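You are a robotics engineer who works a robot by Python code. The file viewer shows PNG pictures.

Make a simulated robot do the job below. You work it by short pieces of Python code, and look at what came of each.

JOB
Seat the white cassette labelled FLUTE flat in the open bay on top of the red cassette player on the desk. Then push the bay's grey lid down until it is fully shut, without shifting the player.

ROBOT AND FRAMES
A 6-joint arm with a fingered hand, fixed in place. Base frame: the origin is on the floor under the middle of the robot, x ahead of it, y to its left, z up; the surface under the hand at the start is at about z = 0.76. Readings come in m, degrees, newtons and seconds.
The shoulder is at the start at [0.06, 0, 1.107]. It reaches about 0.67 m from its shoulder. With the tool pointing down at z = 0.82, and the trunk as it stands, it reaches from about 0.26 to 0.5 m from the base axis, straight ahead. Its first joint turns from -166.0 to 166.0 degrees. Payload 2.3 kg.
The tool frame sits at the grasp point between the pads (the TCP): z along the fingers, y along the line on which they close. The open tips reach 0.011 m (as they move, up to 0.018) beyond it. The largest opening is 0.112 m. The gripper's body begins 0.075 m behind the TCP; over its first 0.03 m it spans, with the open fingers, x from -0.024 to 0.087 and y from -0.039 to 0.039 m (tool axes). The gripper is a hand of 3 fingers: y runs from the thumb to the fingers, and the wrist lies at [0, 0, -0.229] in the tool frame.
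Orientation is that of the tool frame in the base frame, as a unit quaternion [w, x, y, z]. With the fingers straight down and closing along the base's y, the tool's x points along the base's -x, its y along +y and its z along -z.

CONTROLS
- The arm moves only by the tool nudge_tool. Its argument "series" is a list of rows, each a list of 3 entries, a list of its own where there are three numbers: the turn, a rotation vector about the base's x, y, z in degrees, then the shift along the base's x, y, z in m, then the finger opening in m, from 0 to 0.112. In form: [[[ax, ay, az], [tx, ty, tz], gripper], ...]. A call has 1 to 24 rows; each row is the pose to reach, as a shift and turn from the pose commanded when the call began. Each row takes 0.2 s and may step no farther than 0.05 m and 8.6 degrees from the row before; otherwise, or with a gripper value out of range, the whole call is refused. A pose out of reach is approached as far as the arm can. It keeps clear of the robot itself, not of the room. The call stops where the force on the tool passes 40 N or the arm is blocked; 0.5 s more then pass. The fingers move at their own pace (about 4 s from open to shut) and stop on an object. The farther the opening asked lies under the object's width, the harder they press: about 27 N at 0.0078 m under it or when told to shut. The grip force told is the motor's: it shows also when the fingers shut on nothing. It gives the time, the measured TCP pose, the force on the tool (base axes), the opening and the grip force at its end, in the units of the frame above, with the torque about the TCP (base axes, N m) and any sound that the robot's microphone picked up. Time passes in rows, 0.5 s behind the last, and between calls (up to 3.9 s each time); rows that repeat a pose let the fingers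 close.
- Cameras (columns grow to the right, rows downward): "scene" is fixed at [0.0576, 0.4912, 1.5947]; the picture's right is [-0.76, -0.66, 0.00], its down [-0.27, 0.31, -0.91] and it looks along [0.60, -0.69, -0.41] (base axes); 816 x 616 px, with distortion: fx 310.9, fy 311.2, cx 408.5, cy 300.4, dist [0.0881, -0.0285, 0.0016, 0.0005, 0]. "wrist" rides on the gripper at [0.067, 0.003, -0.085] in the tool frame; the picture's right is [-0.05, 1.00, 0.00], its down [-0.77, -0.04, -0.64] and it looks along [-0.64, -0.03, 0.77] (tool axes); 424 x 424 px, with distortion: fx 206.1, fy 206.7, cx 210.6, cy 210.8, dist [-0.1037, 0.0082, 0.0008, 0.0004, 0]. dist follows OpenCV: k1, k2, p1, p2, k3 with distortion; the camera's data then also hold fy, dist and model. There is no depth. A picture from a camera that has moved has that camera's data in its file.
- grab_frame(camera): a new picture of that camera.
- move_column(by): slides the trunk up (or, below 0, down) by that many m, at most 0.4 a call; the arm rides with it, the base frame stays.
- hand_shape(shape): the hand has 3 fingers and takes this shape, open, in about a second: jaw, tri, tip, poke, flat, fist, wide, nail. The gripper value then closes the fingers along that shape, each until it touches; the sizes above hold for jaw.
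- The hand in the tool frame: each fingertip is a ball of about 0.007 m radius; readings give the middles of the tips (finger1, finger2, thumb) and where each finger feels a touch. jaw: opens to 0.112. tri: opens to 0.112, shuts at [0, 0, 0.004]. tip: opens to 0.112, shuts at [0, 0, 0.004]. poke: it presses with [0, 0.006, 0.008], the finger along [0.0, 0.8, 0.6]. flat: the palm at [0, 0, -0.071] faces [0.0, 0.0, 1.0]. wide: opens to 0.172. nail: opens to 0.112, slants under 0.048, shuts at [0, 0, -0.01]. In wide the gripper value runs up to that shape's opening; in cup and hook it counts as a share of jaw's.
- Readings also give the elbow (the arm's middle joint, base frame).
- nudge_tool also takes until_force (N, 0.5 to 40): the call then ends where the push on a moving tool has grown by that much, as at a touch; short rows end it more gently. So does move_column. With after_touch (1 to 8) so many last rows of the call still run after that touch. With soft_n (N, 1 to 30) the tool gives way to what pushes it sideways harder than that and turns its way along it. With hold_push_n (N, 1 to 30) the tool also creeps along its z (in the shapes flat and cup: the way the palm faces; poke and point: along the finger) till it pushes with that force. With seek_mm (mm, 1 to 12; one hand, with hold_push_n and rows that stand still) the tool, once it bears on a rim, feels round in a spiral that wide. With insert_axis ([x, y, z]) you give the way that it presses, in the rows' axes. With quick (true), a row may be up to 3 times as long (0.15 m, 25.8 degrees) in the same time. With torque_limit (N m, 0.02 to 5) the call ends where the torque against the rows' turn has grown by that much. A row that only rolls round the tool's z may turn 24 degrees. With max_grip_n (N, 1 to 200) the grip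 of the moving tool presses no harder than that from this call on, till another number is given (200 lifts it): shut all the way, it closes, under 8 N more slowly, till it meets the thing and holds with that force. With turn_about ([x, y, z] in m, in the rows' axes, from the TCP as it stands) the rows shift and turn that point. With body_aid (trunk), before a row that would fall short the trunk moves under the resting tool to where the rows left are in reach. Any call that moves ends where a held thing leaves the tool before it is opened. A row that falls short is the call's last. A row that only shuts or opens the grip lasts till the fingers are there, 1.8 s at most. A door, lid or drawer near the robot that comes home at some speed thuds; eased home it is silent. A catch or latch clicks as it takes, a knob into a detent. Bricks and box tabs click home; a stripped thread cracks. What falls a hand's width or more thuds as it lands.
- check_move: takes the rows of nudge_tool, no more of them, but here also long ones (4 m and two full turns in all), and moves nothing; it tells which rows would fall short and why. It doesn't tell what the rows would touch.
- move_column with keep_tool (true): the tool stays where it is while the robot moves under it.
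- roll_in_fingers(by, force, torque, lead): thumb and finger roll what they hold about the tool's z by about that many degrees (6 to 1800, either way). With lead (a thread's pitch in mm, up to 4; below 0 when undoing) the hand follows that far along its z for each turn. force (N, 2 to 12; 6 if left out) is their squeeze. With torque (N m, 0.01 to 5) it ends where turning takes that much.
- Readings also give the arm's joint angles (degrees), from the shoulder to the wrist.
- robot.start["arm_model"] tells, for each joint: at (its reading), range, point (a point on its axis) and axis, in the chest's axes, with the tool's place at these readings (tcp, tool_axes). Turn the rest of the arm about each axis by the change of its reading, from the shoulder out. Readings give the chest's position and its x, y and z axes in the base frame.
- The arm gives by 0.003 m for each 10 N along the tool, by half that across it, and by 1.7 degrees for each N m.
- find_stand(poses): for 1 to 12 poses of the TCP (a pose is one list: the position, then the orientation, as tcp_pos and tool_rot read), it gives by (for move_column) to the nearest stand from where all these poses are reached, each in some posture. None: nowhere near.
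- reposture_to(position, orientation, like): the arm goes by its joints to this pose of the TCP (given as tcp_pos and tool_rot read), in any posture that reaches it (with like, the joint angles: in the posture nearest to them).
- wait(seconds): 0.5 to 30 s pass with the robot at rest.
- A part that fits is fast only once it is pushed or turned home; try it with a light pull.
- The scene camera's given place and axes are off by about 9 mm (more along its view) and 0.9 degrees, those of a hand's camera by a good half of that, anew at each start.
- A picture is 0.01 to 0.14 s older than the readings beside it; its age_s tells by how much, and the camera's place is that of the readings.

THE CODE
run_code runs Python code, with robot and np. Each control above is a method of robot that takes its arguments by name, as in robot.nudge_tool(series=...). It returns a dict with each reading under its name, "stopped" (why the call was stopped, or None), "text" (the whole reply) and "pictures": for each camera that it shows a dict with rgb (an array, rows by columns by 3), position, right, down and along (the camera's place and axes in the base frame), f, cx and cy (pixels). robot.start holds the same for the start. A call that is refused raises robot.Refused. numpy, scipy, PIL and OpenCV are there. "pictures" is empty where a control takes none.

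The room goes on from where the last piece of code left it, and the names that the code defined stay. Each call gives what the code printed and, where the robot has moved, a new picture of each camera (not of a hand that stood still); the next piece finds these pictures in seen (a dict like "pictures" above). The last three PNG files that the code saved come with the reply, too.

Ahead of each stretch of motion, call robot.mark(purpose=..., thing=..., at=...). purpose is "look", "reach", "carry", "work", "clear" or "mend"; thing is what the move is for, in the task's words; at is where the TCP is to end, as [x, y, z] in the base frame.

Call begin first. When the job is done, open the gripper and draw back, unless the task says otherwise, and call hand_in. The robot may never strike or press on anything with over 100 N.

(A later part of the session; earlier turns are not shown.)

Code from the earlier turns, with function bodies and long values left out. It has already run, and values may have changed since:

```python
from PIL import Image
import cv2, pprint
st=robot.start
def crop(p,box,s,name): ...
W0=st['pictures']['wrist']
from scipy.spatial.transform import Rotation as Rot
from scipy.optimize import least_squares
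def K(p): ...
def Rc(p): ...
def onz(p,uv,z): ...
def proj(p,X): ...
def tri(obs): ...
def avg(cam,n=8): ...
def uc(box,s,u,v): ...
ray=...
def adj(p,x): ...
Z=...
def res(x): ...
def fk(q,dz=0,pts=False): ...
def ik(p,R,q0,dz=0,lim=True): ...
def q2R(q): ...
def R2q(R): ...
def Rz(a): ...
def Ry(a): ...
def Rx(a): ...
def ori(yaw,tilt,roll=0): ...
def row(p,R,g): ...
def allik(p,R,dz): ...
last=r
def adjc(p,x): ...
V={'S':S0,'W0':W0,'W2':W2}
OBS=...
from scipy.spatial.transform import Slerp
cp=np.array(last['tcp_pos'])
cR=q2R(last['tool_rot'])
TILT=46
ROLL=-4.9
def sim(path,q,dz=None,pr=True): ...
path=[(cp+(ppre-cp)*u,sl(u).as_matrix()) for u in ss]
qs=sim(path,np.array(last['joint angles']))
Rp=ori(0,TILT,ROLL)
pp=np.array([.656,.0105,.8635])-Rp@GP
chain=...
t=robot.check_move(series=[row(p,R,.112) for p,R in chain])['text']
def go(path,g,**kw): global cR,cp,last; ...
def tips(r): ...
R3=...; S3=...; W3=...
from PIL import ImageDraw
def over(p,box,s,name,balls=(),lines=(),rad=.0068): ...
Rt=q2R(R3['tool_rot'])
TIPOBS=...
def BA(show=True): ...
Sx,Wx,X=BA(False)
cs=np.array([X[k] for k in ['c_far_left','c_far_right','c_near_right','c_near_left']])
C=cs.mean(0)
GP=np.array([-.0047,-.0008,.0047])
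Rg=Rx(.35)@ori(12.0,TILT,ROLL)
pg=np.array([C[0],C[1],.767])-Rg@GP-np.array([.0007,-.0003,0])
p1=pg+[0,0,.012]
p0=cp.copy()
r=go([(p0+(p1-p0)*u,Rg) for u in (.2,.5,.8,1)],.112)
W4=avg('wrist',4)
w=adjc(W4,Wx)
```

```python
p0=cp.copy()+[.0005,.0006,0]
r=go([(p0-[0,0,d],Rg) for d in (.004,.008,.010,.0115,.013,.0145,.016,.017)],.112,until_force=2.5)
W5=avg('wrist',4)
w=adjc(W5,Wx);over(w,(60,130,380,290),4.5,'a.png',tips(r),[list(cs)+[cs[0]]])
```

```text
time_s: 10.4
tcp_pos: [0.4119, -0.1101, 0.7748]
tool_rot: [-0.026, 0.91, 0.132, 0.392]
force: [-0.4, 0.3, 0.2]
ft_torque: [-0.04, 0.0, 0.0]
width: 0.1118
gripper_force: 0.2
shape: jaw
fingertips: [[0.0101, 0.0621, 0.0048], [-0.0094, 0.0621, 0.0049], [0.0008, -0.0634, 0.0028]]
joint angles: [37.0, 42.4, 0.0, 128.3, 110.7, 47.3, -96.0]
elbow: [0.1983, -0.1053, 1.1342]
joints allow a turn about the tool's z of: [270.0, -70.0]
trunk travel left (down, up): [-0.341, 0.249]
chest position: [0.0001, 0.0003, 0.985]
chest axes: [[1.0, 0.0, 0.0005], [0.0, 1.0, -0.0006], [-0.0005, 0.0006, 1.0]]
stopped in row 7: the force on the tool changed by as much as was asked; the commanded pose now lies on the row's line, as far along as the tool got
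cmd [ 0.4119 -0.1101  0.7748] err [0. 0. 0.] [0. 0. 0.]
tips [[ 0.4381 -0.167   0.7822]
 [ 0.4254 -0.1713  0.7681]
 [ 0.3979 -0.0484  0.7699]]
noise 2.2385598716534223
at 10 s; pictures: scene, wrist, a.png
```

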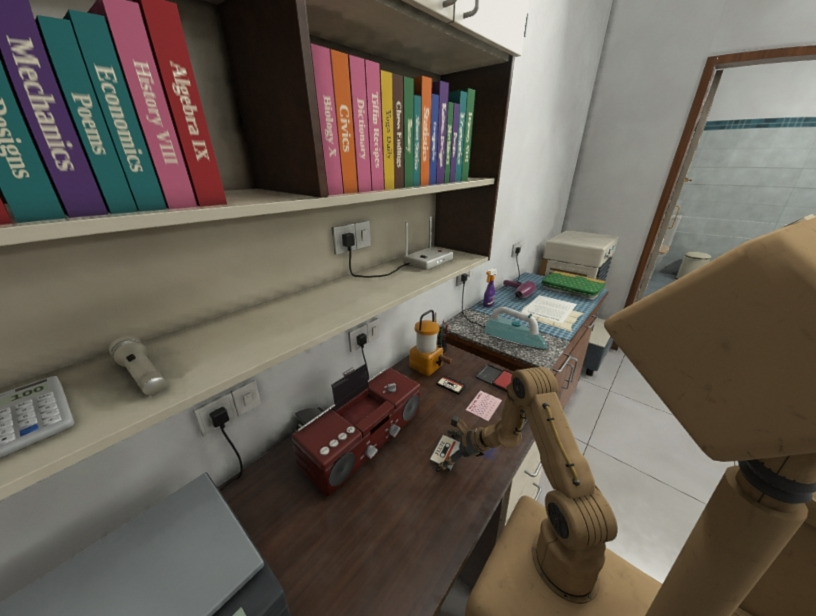

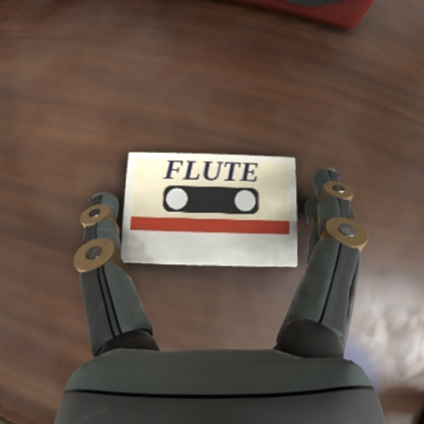

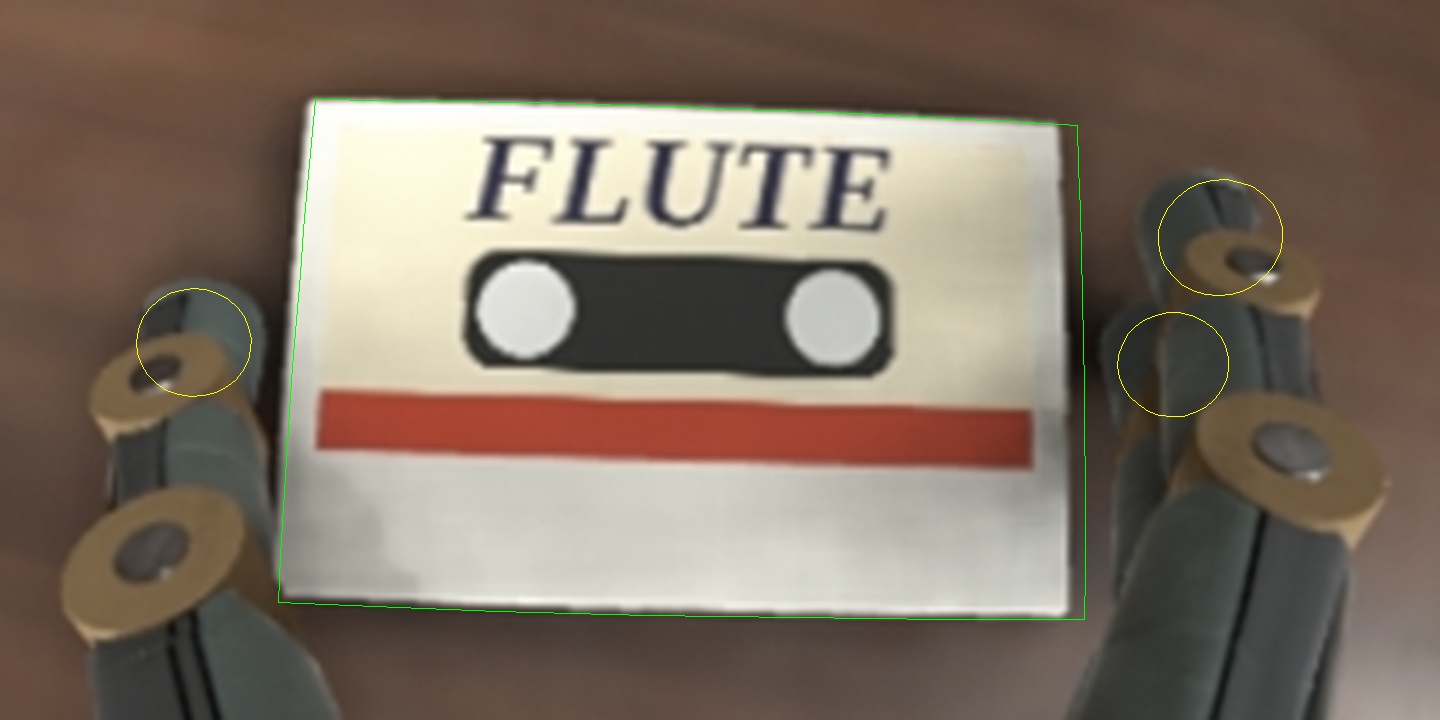

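```python
R5=r
Rt=q2R(R5['tool_rot']);print(Rt.T@(W5['position']-R5['tcp_pos']),W5['position'],W4['position'],W3['position'])
RCT=q2R(st['tool_rot']).T@Rc(W0);U_,_,V_=np.linalg.svd(RCT+q2R(R3['tool_rot']).T@Rc(W3)+Rt.T@Rc(W5));RCT=U_@V_
PCT=np.array([.067,.003,-.085])
def wcam(p,pos,R):
    q=dict(p);q['right'],q['down'],q['along']=(R@RCT).T;q['position']=np.array(pos)+R@PCT;return adjc(q,Wx)
def edgefit(p,quad,n=25,hw=4):
    g=p['rgb'].astype(np.float32).mean(2);out=[]
    for i in range(4):
        a,b=np.array(quad[i]),np.array(quad[(i+1)%4]);t=(b-a)/np.linalg.norm(b-a);nn=np.array([t[1],-t[0]]);pts=[]
        for u in np.linspace(.08,.92,n):
            c=a+(b-a)*u;sv=np.arange(-hw,hw,.1);xy=(c+sv[:,None]*nn).astype(np.float32)
            pr=cv2.remap(g,xy[:,0:1].copy(),xy[:,1:2].copy(),cv2.INTER_CUBIC).ravel();d=-np.gradient(pr);d=np.clip(d-.5*d.max(),0,None)
            pts.append(c+nn*(sv*d).sum()/d.sum())
        out.append(np.array(pts))
    return out
def casspose(cam,E,x0,L=.1,Wd=.064,flat=False):
    rays=[[ray(cam,u)[1] for u in e] for e in E];o=cam['position']
    def f(x):
        R=Rot.from_euler('xyz',x[3:],degrees=True).as_matrix();r=[]
        for i,rs in enumerate(rays):
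            d=np.array(rs)@R;oo=R.T@(o-x[:3]);Pn=oo+d*(-oo[2]/d[:,2])[:,None]
            r.append([Pn[:,0]-Wd/2,Pn[:,1]+L/2,Pn[:,0]+Wd/2,Pn[:,1]-L/2][i]*1000)
        if flat: r.append(x[3:5]*100)
        return np.concatenate(r)
    s=least_squares(f,x0,loss='soft_l1',f_scale=.2,x_scale=[.001]*3+[1]*3);return s.x,np.std(s.fun)
quad5=[uc((60,130),4.5,*q) for q in [(308,98),(1058,124),(1068,613),(280,596)]]
w=wcam(W5,R5['tcp_pos'],Rt);E=edgefit(W5,quad5)
print(casspose(w,E,np.r_[C,0,0,12]),casspose(w,E,np.r_[C,0,0,12],flat=True))
w3=wcam(W3,R3['tcp_pos'],q2R(R3['tool_rot']));print(casspose(w3,edgefit(W3,[uc((0,0),3,*q) for q in [(475,521),(802,535),(799,745),(461,735)]]),np.r_[C,0,0,12]))
over(w,(60,130,380,290),4.5,'a.png',tips(r))
S5=avg('scene',3);crop(S5,(415,405,495,485),12,'b.png')
```

```text
[ 0.0657  0.0018 -0.0835] [ 0.3966 -0.11    0.8799] [ 0.3954 -0.1129  0.8926] [ 0.3906 -0.1093  0.9476]
(array([ 0.4116, -0.109 ,  0.77  , -0.1458, -0.5215, 12.1626]), np.float64(0.08890065696759511)) (array([ 0.4117, -0.109 ,  0.77  , -0.    , -0.    , 12.1756]), np.float64(0.1028915035911994))
(array([ 0.4131, -0.1088,  0.7693, -0.2897, -1.3207, 12.0558]), np.float64(0.11168736187269472))
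noise 1.080517216399321
at 10 s; pictures: a.png, b.png
```

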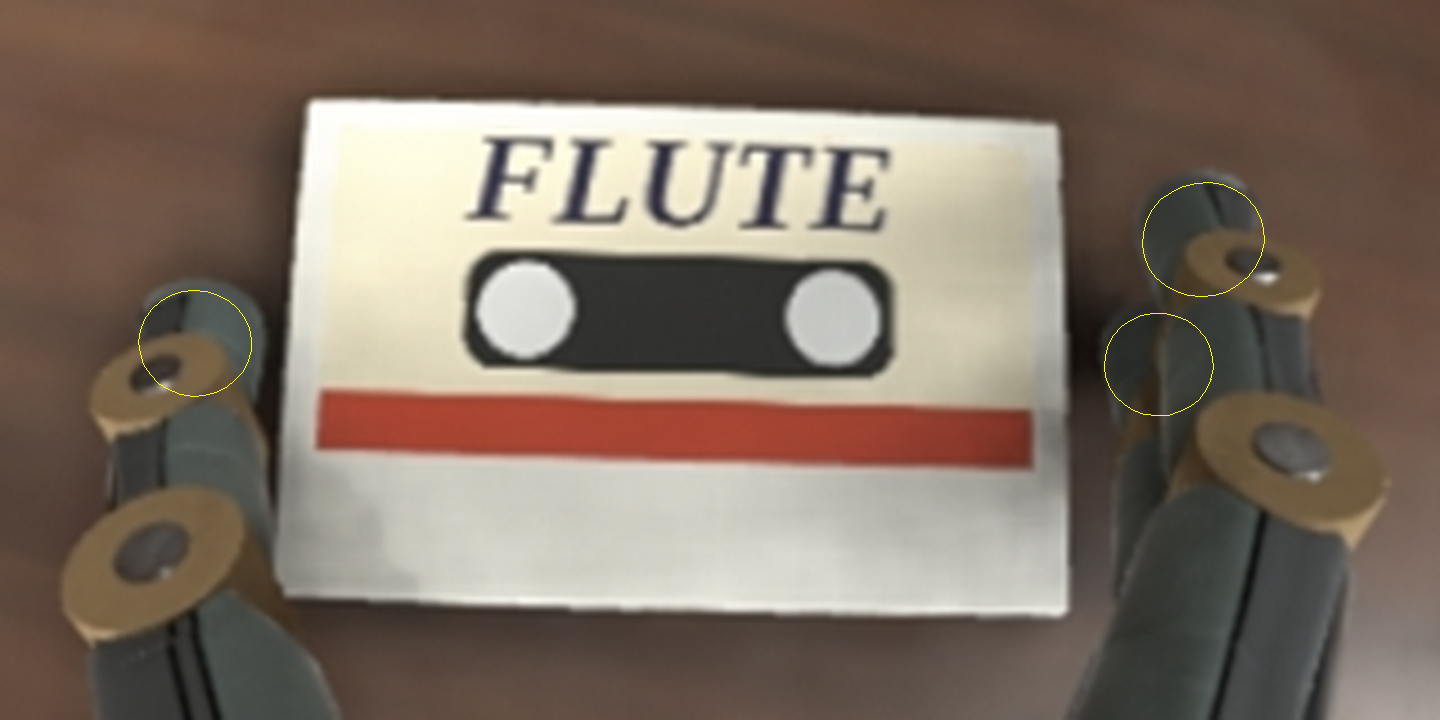

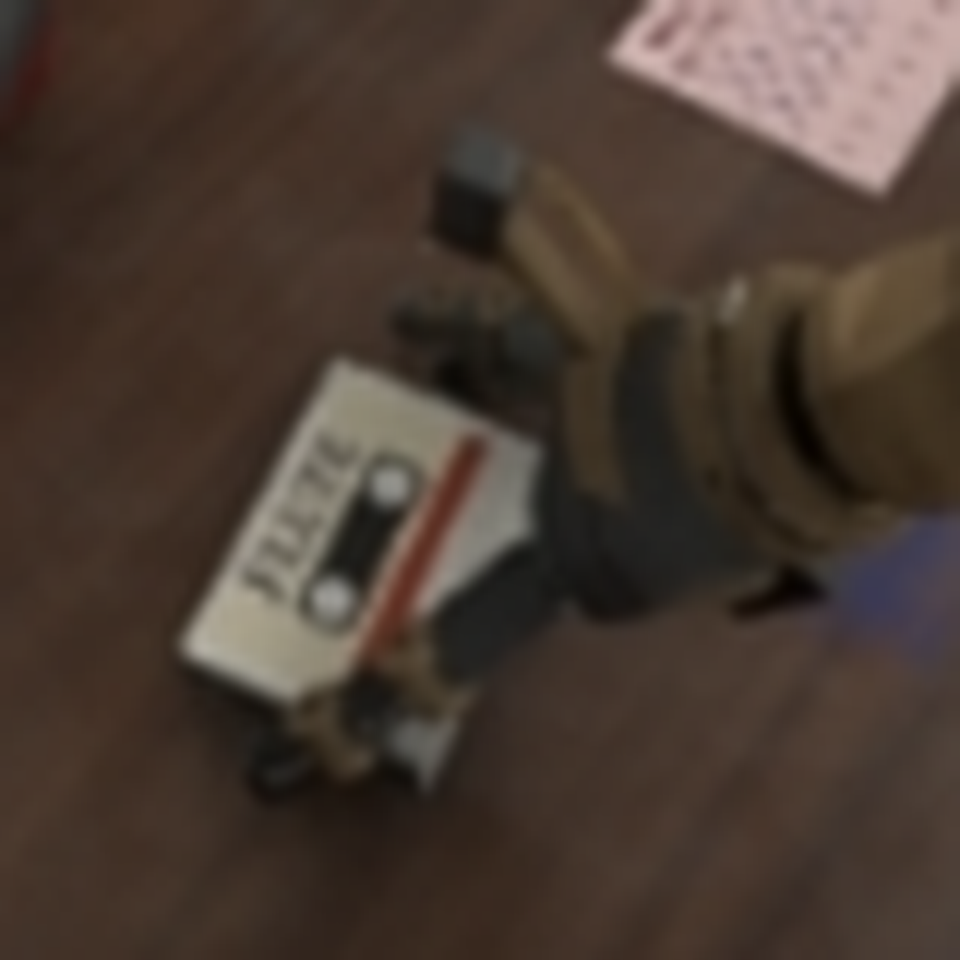

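```python
pz=cp-[0,0,.0004]
r=go([(pz,cR)]*4,.094)
W6=avg('wrist',4);R6=r
w=wcam(W6,r['tcp_pos'],q2R(r['tool_rot']));over(w,(60,130,380,290),4.5,'a.png',tips(r))
```

```text
time_s: 12.3
tcp_pos: [0.4129, -0.1097, 0.774]
tool_rot: [-0.027, 0.91, 0.131, 0.393]
force: [0.6, -1.5, 3.2]
mean force: [0.36, -0.14, 4.49]
ft_torque: [0.1, 0.0, -0.04]
width: 0.0943
gripper_force: 1.3
shape: jaw
fingertips: [[0.0101, 0.0509, 0.0048], [-0.0096, 0.0555, 0.004], [0.0004, -0.0552, 0.0041]]
touch: [-, [-0.0099, 0.0532, 0.0043], [-0.0029, -0.0556, 0.0069]]
joint angles: [37.2, 42.4, 0.0, 128.4, 110.4, 47.5, -95.8]
elbow: [0.2021, -0.1064, 1.1346]
joints allow a turn about the tool's z of: [270.0, -70.0]
trunk travel left (down, up): [-0.341, 0.249]
chest position: [-0.0001, 0.0001, 0.985]
chest axes: [[1.0, -0.0001, 0.0008], [0.0001, 1.0, -0.0004], [-0.0008, 0.0004, 1.0]]
cmd [ 0.4119 -0.1101  0.7744] err [ 0.001   0.0004 -0.0004] [ 0.1643 -0.0862 -0.0623]
tips [[ 0.4361 -0.1559  0.7807]
 [ 0.4238 -0.1647  0.7673]
 [ 0.4017 -0.0558  0.7685]]
noise 1.5167290152873483
at 12 s; pictures: scene, wrist, a.png
```

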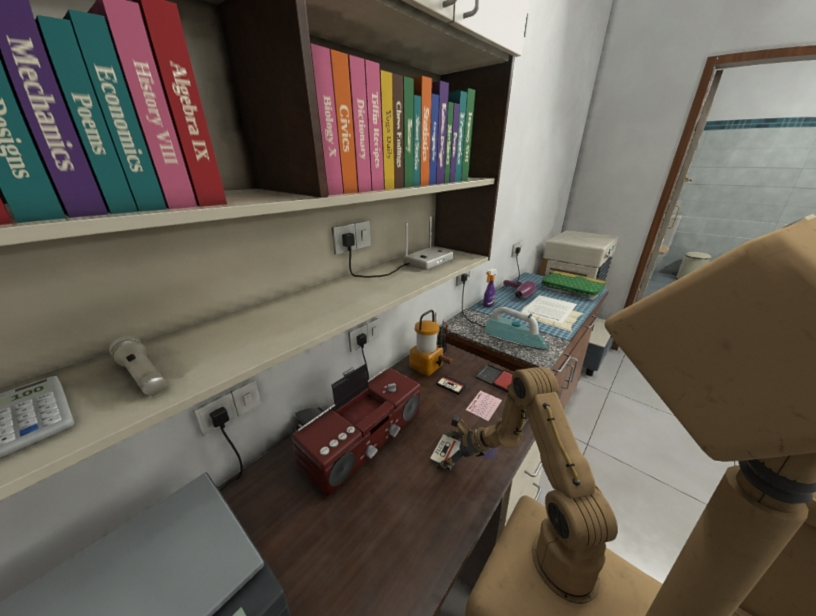

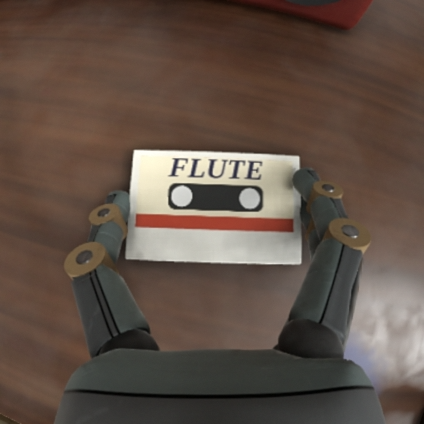

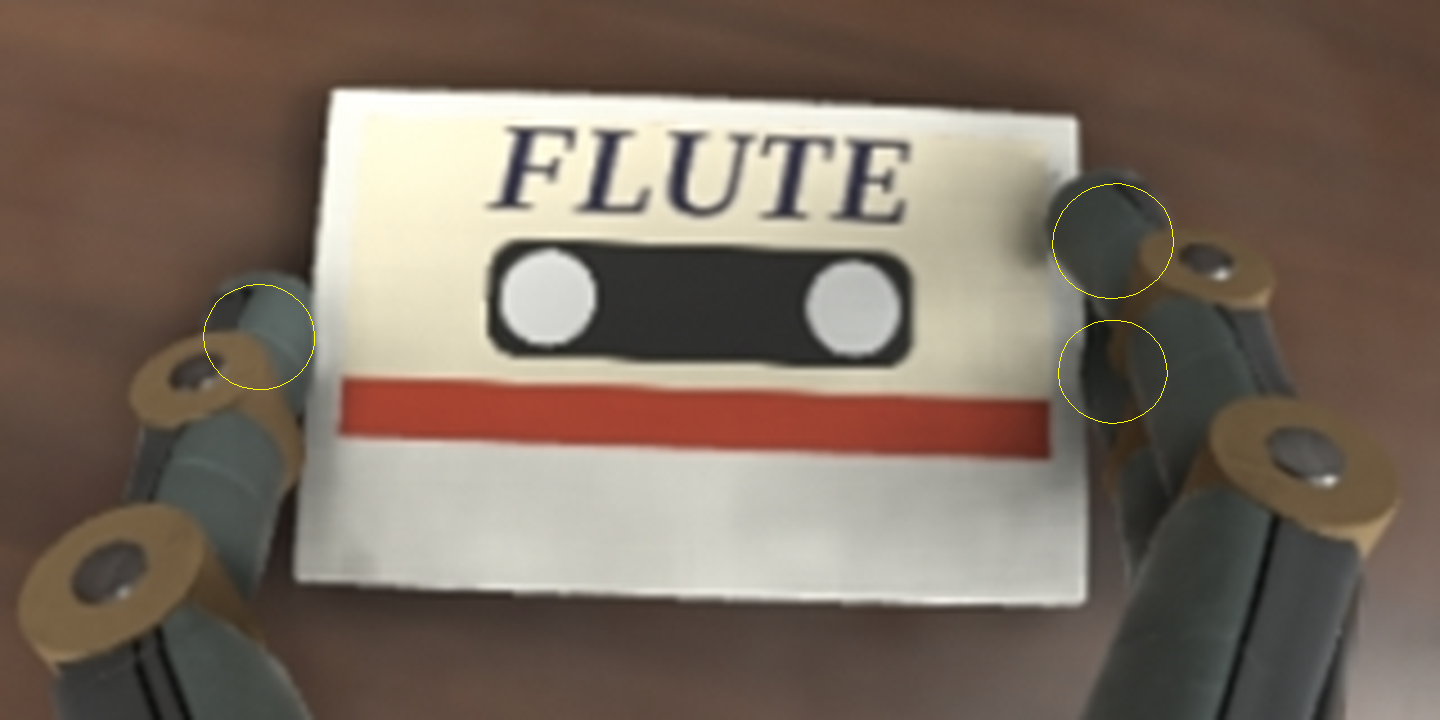

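```python
pz=cp+[0,0,.0004]
r=go([(pz,cR)]*3,.088,max_grip_n=14)
W6=avg('wrist',4);R6=r
w=wcam(W6,r['tcp_pos'],q2R(r['tool_rot']));over(w,(60,130,380,290),4.5,'a.png',tips(r))
```

```text
time_s: 13.6
tcp_pos: [0.4116, -0.1086, 0.7734]
tool_rot: [-0.027, 0.91, 0.131, 0.393]
force: [0.8, -0.6, 2.2]
mean force: [-0.42, 0.85, 3.34]
ft_torque: [0.14, 0.03, -0.04]
width: 0.0877
gripper_force: 3.7
shape: jaw
fingertips: [[0.0102, 0.0442, 0.0057], [-0.0105, 0.0568, 0.0045], [0.0005, -0.0524, 0.0034]]
touch: [-, [-0.0091, 0.0516, 0.0043], [-0.003, -0.0513, 0.0051]]
joint angles: [37.1, 42.4, 0.0, 128.5, 110.5, 47.5, -96.0]
elbow: [0.2021, -0.1064, 1.1346]
joints allow a turn about the tool's z of: [270.0, -70.0]
trunk travel left (down, up): [-0.341, 0.249]
chest position: [-0.0001, 0.0003, 0.985]
chest axes: [[1.0, 0.0, 0.0007], [0.0, 1.0, -0.0006], [-0.0007, 0.0006, 1.0]]
cmd [ 0.4119 -0.1101  0.7748] err [-0.0003  0.0015 -0.0014] [ 0.1643 -0.0862 -0.0623]
tips [[ 0.4338 -0.1481  0.7792]
 [ 0.4226 -0.165   0.7658]
 [ 0.4007 -0.0574  0.7686]]
noise 9.158987944217552
at 14 s; pictures: scene, wrist, a.png
```

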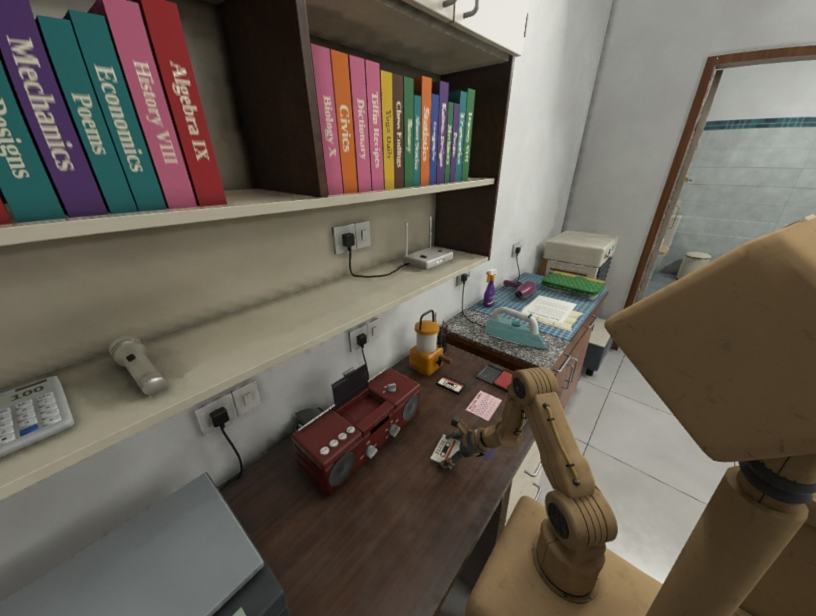

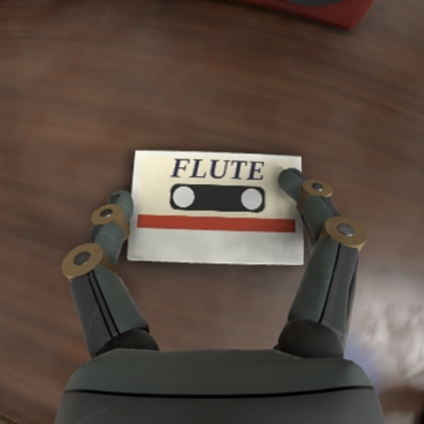

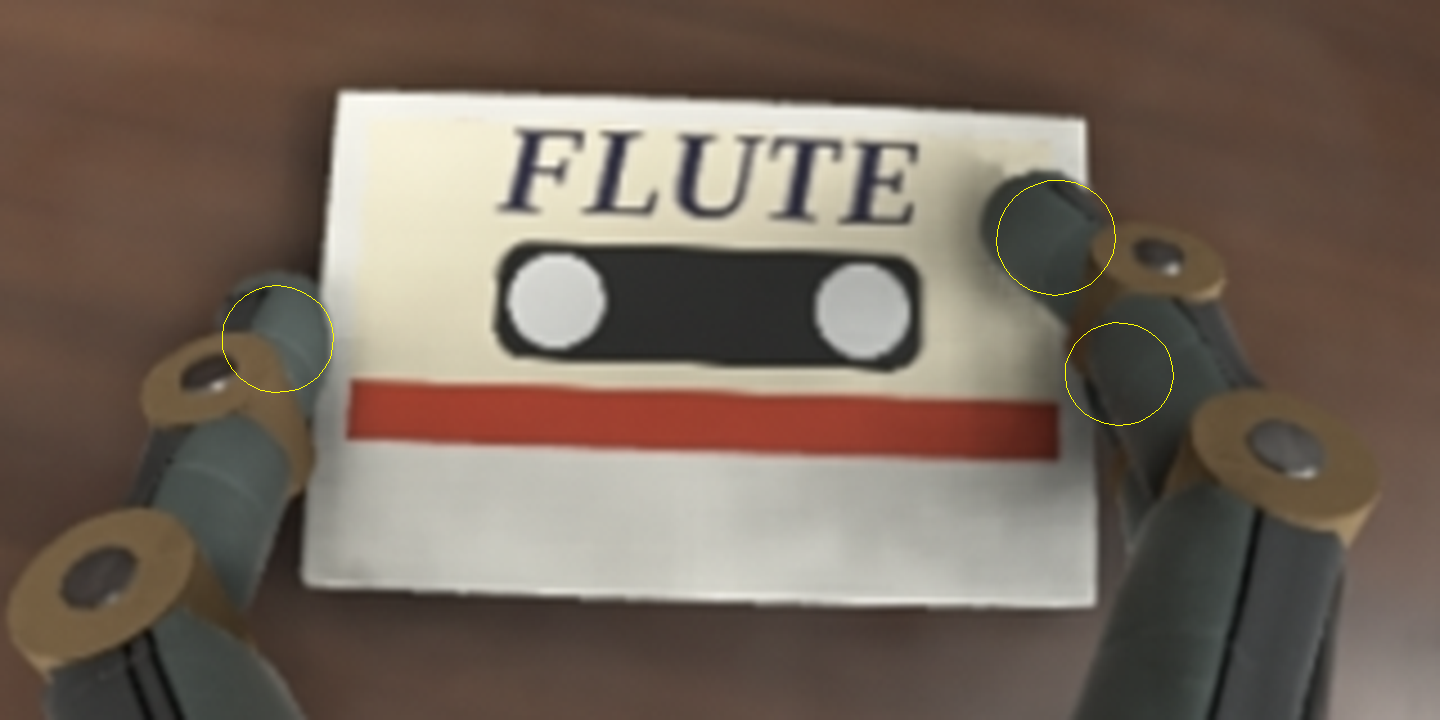

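```python
robot.mark(purpose="carry",thing="white cassette labelled FLUTE",at=[.655,.011,.870])
p0=cp.copy()
r=go([(p0+[0,0,d],cR) for d in (0.0005,.003,.009,.018,.032,.05)],.084)
W7=avg('wrist',4);R7=r
w=wcam(W7,r['tcp_pos'],q2R(r['tool_rot']));over(w,(60,130,380,290),4.5,'a.png',tips(r))
```

```text
time_s: 15.5
tcp_pos: [0.4115, -0.1092, 0.8232]
tool_rot: [-0.025, 0.91, 0.133, 0.391]
force: [0.2, -0.1, -0.7]
ft_torque: [-0.02, 0.04, -0.04]
width: 0.0847
gripper_force: 7.9
shape: jaw
fingertips: [[0.0105, 0.0393, 0.0064], [-0.0102, 0.0564, 0.0036], [-0.0003, -0.0528, 0.0027]]
touch: [-, [-0.0088, 0.052, 0.0032], [0.0004, -0.0471, 0.0021]]
joint angles: [37.1, 29.9, 0.0, 130.4, 100.3, 41.5, -79.3]
elbow: [0.1707, -0.0865, 1.1716]
joints allow a turn about the tool's z of: [250.0, -90.0]
trunk travel left (down, up): [-0.341, 0.249]
chest position: [0.0001, 0.0003, 0.985]
chest axes: [[1.0, 0.0, 0.0005], [0.0, 1.0, -0.0007], [-0.0005, 0.0007, 1.0]]
cmd [ 0.4119 -0.1101  0.8248] err [-0.0004  0.0009 -0.0016] [-0.1644  0.0862  0.0624]
tips [[ 0.4332 -0.1438  0.8286]
 [ 0.4221 -0.1653  0.8167]
 [ 0.3994 -0.058   0.818 ]]
noise 1.3325668182114885
at 15 s; pictures: scene, wrist, a.png
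```

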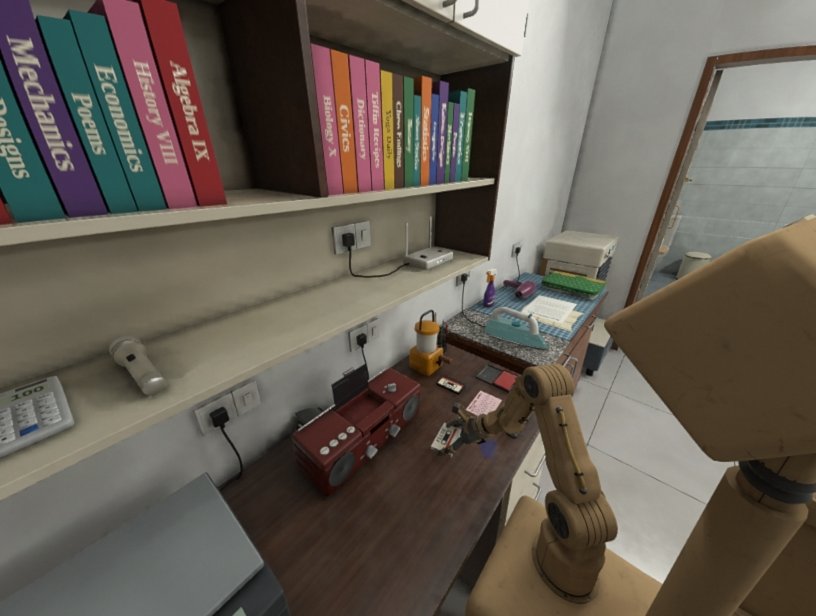

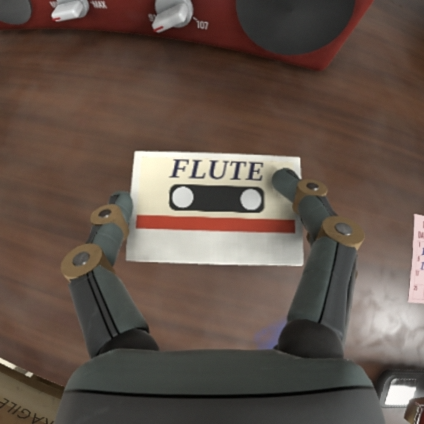

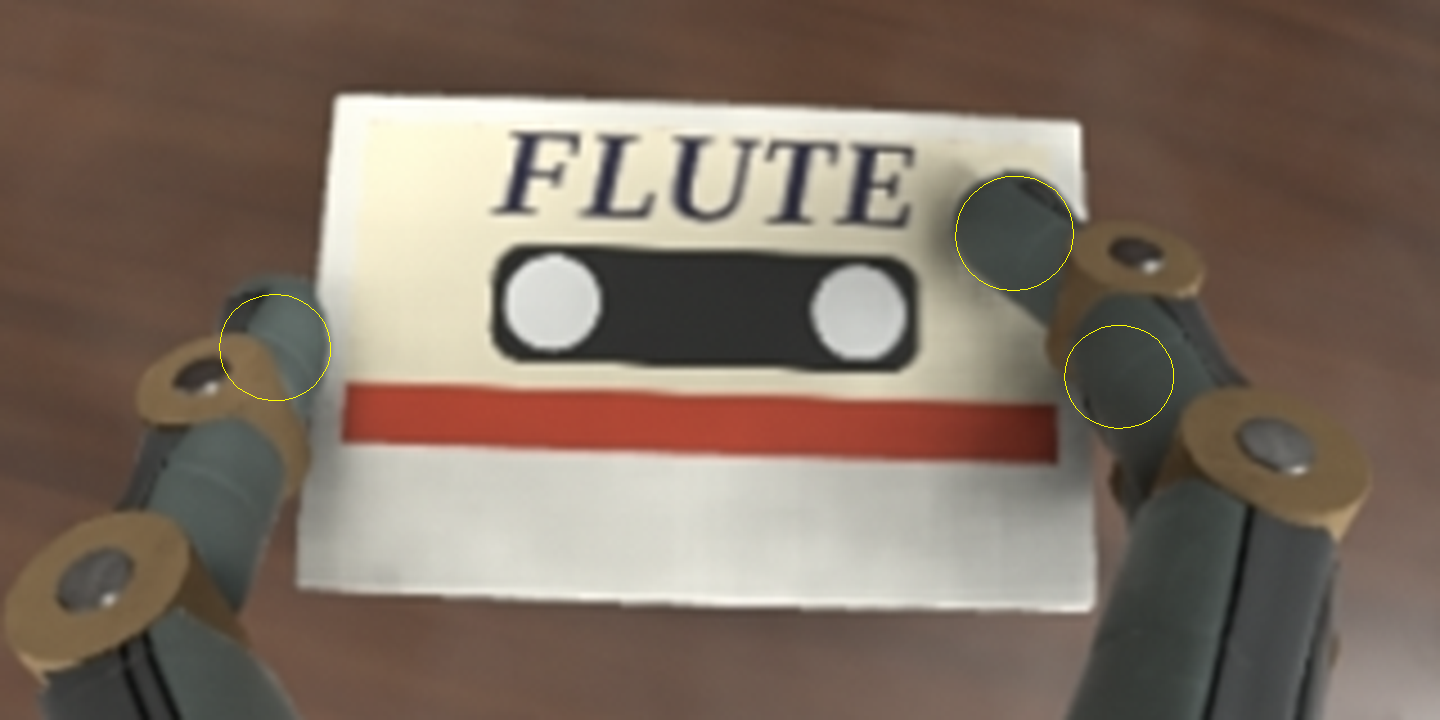

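```python
from scipy.interpolate import CubicSpline
def inhand(W,quad,r):
    Rt=q2R(r['tool_rot']);w=wcam(W,r['tcp_pos'],Rt);E=edgefit(W,quad)
    E[1]=E[1][[0,1,17,18,19,20,21,22,23,24]]
    yaw=np.degrees(np.arctan2(Rt[1,2],Rt[0,2]))
    x,sd=casspose(w,E,np.r_[np.array(r['tcp_pos'])-[0,0,.004],0,0,yaw]);print('cassette',x,sd)
    return Rt.T@(x[:3]-r['tcp_pos']),Rt.T@Rot.from_euler('xyz',x[3:],degrees=True).as_matrix(),x
quad7=[uc((60,130),4.5,*q) for q in [(335,95),(1080,123),(1095,610),(298,587)]]
cT,RT,_=inhand(W7,quad7,R7);print(cT)
inhand(W6,[uc((60,130),4.5,*q) for q in [(339,91),(1085,119),(1097,606),(302,584)]],R6)
yaw7=_[5]
Rp=Rz(-yaw7)@cR
ph=np.array([.652,.0105,.904])-Rp@cT;print(ph)
def curve(pts,R0,R1,N,ease=(.35,.7)):
    pts=np.array(pts);d=np.r_[0,np.cumsum(np.linalg.norm(np.diff(pts,axis=0),axis=1))];cs_=CubicSpline(d/d[-1],pts,bc_type='natural')
    v=np.r_[ease,np.ones(N-2*len(ease)),ease[::-1]];ss=np.clip(np.cumsum(v)/v.sum(),0,1);sl=Slerp([0,1],Rot.from_matrix([R0,R1]))
    return [(cs_(u),sl(u).as_matrix()) for u in ss]
path=curve([cp,[.432,-.098,.895],[.49,-.062,.935],[.57,-.015,.938],ph],cR,Rp,21,(.3,.55,.8))
sim(path,np.array(last['joint angles']))
t=robot.check_move(series=[row(p,R,.084) for p,R in path])['text'];print(t)
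if t.startswith('every'):
    r=go(path,.084)
    W8=avg('wrist',8);R8=r;S8=avg('scene',3)
    crop(W8,(0,0,424,424),3,'a.png');crop(S8,(300,340,450,490),7,'b.png')
```

```text
cassette [ 0.4128 -0.1115  0.8184 -0.0418  0.7833 12.1187] 0.5356669396388455
[-0.0031  0.0023  0.0039]
cassette [ 0.4133 -0.1112  0.7684  0.0518 -0.6115 11.8899] 0.3611566855023831
[0.6512 0.013  0.9088]
[ 0.413 -0.11   0.831] [ 37  28   0 131  98  41 -76] 0.0 [ 0.251 -0.144  0.989]
[ 0.414 -0.109  0.841] [ 37  25   0 131  96  40 -72] 0.0 [ 0.252 -0.142  0.999]
[ 0.417 -0.107  0.856] [ 36  22   0 130  93  38 -65] 0.0 [ 0.255 -0.138  1.014]
[ 0.422 -0.104  0.874] [ 34  18   0 129  88  36 -56] 0.0 [ 0.259 -0.134  1.032]
[ 0.429 -0.1    0.89 ] [ 32  16   0 127  83  33 -46] 0.0 [ 0.266 -0.128  1.048]
[ 0.438 -0.094  0.903] [ 29  14   0 125  78  31 -37] 0.0 [ 0.275 -0.12   1.062]
[ 0.45  -0.087  0.915] [ 26  13   0 122  74  28 -27] 0.0 [ 0.287 -0.111  1.073]
[ 0.464 -0.078  0.924] [ 23  13   0 118  68  26 -17] 0.0 [ 0.3   -0.1    1.082]
[ 0.479 -0.069  0.931] [ 19  15   0 114  62  23  -6] 0.0 [ 0.315 -0.089  1.089]
[ 0.495 -0.059  0.937] [ 16  16   0 110  55  21   5] 0.0 [ 0.331 -0.077  1.095]
[ 0.511 -0.049  0.94 ] [ 13  19   0 106  47  20  17] 0.0 [ 0.346 -0.065  1.098]
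[ 0.527 -0.039  0.942] [ 10  21   0 101  37  19  29] 0.0 [ 0.362 -0.053  1.1  ]
[ 0.542 -0.029  0.942] [ 8 25  0 96 28 19 41] 0.0 [ 0.378 -0.042  1.1  ]
[ 0.558 -0.021  0.94 ] [ 6 28  0 91 19 19 52] 0.0 [ 0.393 -0.031  1.098]
[ 0.575 -0.013  0.937] [ 4 32  0 85 11 21 61] 0.0 [ 0.409 -0.022  1.095]
[ 0.591 -0.006  0.932] [ 2 37  0 78  4 22 67] 0.0 [ 0.426 -0.013  1.091]
[ 0.607 -0.     0.927] [ 1 42  0 71 -1 25 73] 0.0 [ 0.442 -0.005  1.085]
[0.624 0.005 0.92 ] [ 0 47  0 62 -6 28 76] 0.0 [0.459 0.002 1.079]
[0.637 0.009 0.915] [-1 52  0 54 -9 32 78] 0.0 [0.472 0.007 1.073]
[0.646 0.012 0.911] [ -1  56   0  46 -11  36  79] 0.0 [0.481 0.011 1.069]
[0.651 0.013 0.909] [ -2  59   0  42 -12  38  79] 0.0 [0.486 0.013 1.067]
every row is in reach
fingertips at the last pose, as now bent (base frame): [[0.665, -0.025, 0.912], [0.65, -0.043, 0.901], [0.651, 0.065, 0.902]]
time_s: 20.9
tcp_pos: [0.6527, 0.0127, 0.9064]
tool_rot: [0.013, 0.919, 0.035, 0.392]
force: [0.6, 1.1, -0.9]
ft_torque: [0.01, 0.01, 0.01]
width: 0.0857
gripper_force: 7.7
shape: jaw
fingertips: [[0.0094, 0.0425, 0.0055], [-0.0092, 0.0552, 0.0026], [0.0007, -0.0528, 0.0035]]
touch: [-, [-0.0093, 0.0511, 0.0037], [-0.0002, -0.0478, 0.0005]]
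joint angles: [-1.6, 60.5, 0.0, 39.6, -11.9, 39.1, 78.3]
elbow: [0.2738, 0.0067, 1.0751]
joints allow a turn about the tool's z of: [90.0, -250.0]
trunk travel left (down, up): [-0.341, 0.249]
chest position: [-0.0014, 0.001, 0.9859]
chest axes: [[1.0, 0.0, -0.0002], [0.0, 1.0, -0.0012], [0.0002, 0.0012, 1.0]]
cmd [0.6512 0.013  0.9088] err [ 0.0015 -0.0003 -0.0024] [0.2731 0.075  0.0905]
tips [[ 0.6655 -0.029   0.9115]
 [ 0.6512 -0.043   0.9008]
 [ 0.6528  0.0654  0.9018]]
noise 1.193807928593995
noise 1.0818067188737794
at 21 s; pictures: scene, wrist, a.png, b.png
```

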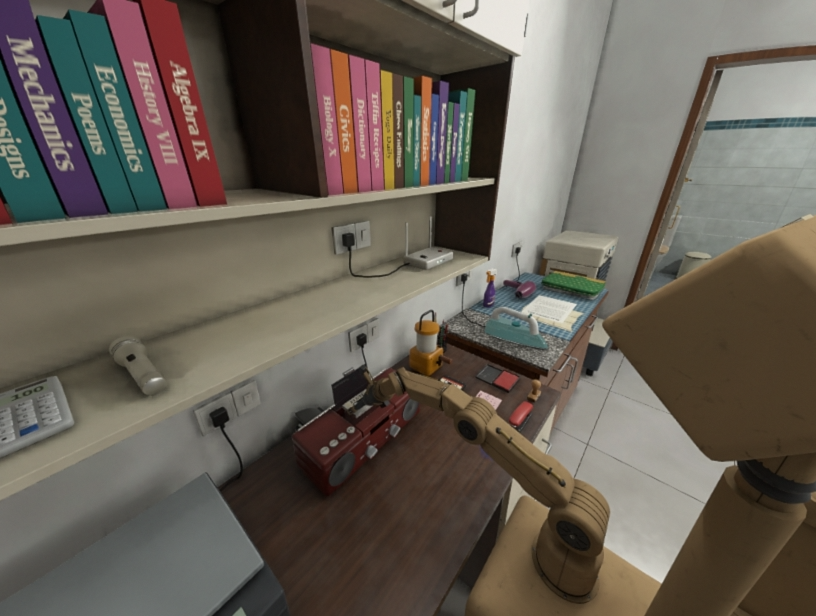

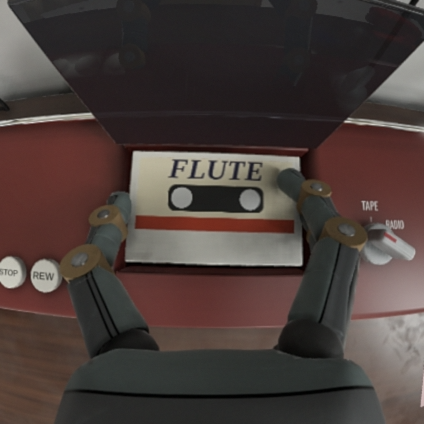

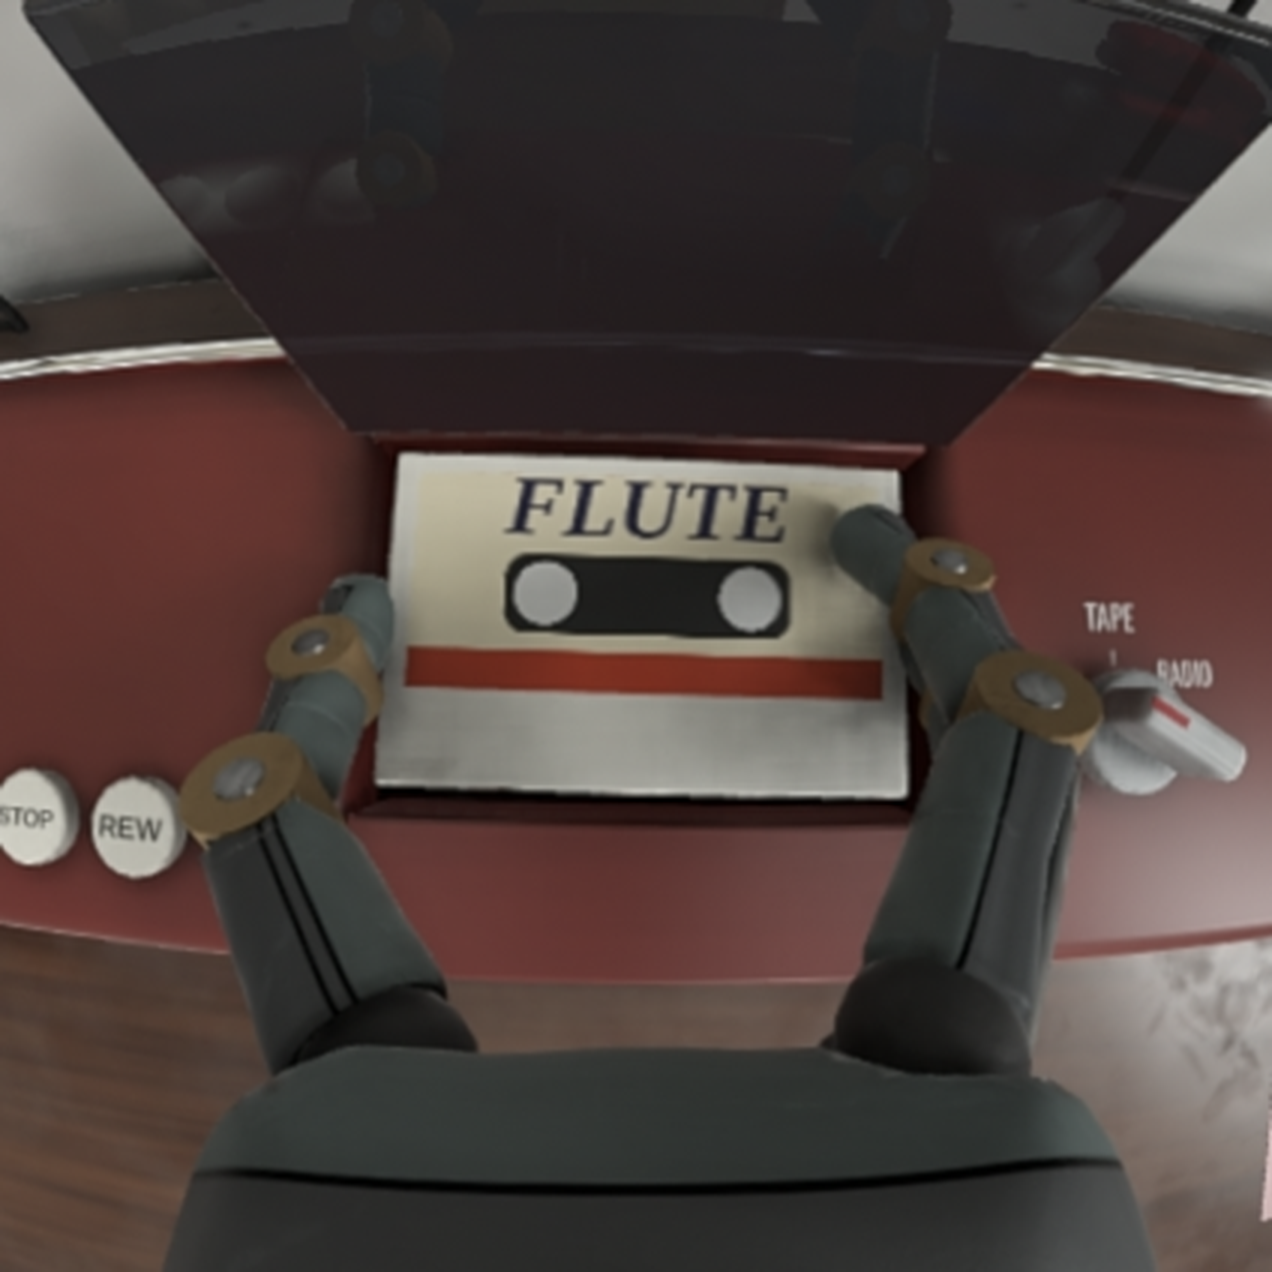

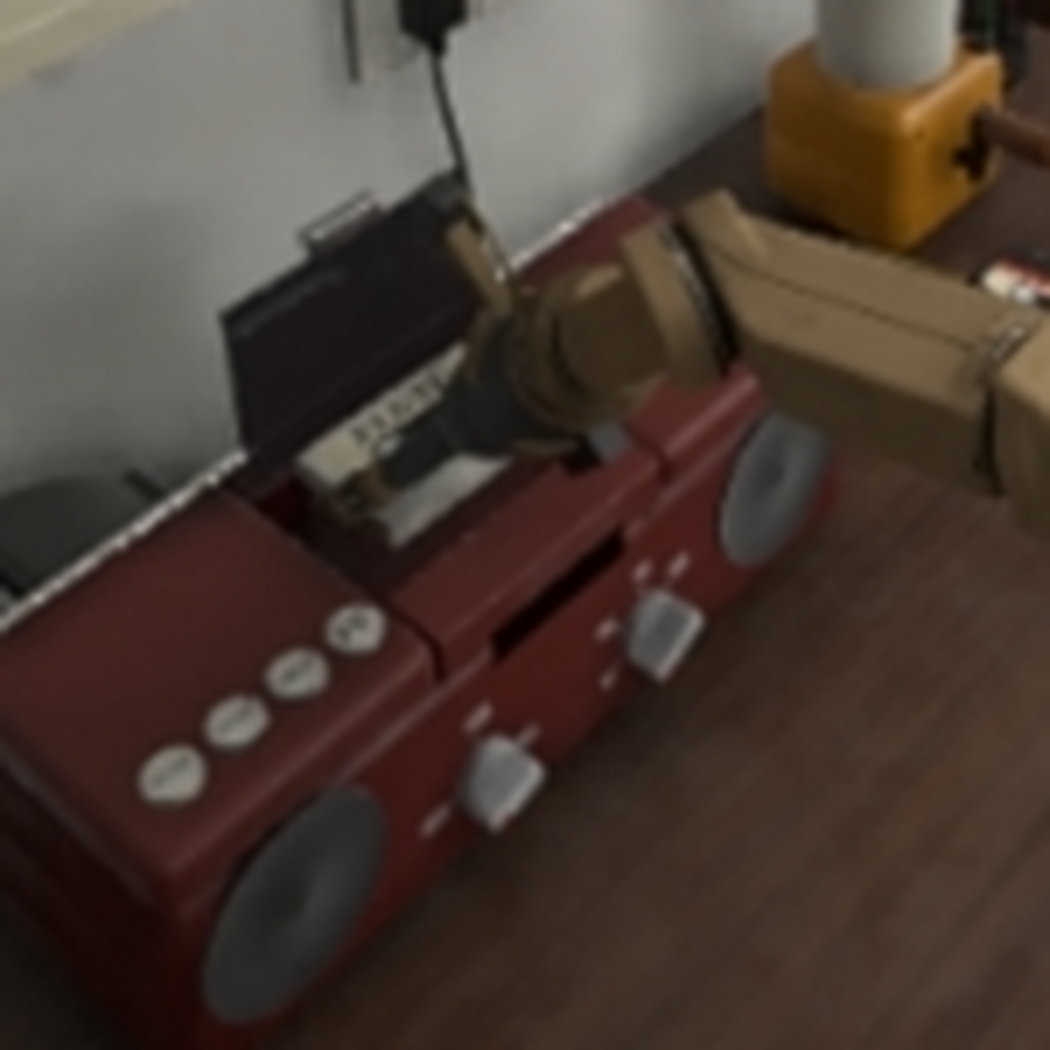

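```python
def gam(p,g=.55):
    q=dict(p);q['rgb']=(255*(p['rgb']/255.)**g).astype(np.uint8);return q
Rt=q2R(R8['tool_rot']);print(Rt.T@(W8['position']-R8['tcp_pos']), fk(np.array(R8['joint angles']),-.1196)[0])
w8=wcam(W8,R8['tcp_pos'],Rt)
q=dict(W8);q['right'],q['down'],q['along']=(Rt@RCT).T;q['position']=np.array(R8['tcp_pos'])+Rt@PCT;V['W8']=q
OBS+=[('btn4','W8',uc((0,0),3,135,827),.6),('lid_top_l','W8',uc((0,0),3,25,18),2)]
_,Wx2,X=BA(False)
for k in ('btn4','btn1','lid_top_l','lid_top_r','tab_l','tab_r'):print(k,X[k])
for z in (.873,.875,.877):
    print(z,[onz(w8,uc((0,0),3,*q),z)[:2] for q in [(370,436),(925,447),(347,816),(910,824),(640,822),(640,980),(347,432),(950,446),(135,827)]])
cT8,RT8,_=inhand(W8,[uc((0,0),3,*q) for q in [(398,452),(898,471),(909,799),(376,785)]],R8);print(cT8)
crop(gam(W8),(50,125,170,300),7,'a.png');crop(gam(W8),(265,125,385,300),7,'b.png')
```

```text
[ 0.0657  0.0037 -0.0869] [0.6533 0.0133 0.9067]
65.39876010359275 [-0.0073  0.0025 -0.009   0.0031  0.0023 -0.0073 -0.0042 -0.0053 -0.0087
  0.0009 -0.0007 -0.0024 -0.0023 -0.0021]
btn4 [0.6083 0.1134 0.8942]
btn1 [0.6077 0.1839 0.8781]
lid_top_l [0.7065 0.0802 0.9748]
lid_top_r [ 0.7063 -0.0539  0.9758]
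tab_l [0.7174 0.0315 0.9816]
tab_r [ 0.7186 -0.0083  0.9818]
0.873 [array([0.7017, 0.0806]), array([ 0.7038, -0.0595]), array([0.6093, 0.0789]), array([ 0.6109, -0.0533]), array([0.6106, 0.0105]), array([0.5747, 0.0095]), array([0.7027, 0.0867]), array([ 0.7045, -0.0663]), array([0.6029, 0.134 ])]
0.875 [array([0.7008, 0.0797]), array([ 0.7029, -0.0585]), array([0.6097, 0.078 ]), array([ 0.6113, -0.0524]), array([0.611 , 0.0105]), array([0.5755, 0.0095]), array([0.7018, 0.0857]), array([ 0.7036, -0.0652]), array([0.6034, 0.1324])]
0.877 [array([0.6999, 0.0787]), array([ 0.702 , -0.0575]), array([0.6101, 0.0771]), array([ 0.6117, -0.0514]), array([0.6114, 0.0106]), array([0.5764, 0.0096]), array([0.7009, 0.0847]), array([ 0.7027, -0.0641]), array([0.6039, 0.1307])]
cassette [ 0.6532  0.0108  0.9018  0.2677 -0.5766  0.0815] 0.4191668166654386
[-0.0032  0.0017  0.0035]
at 21 s; pictures: a.png, b.png
```

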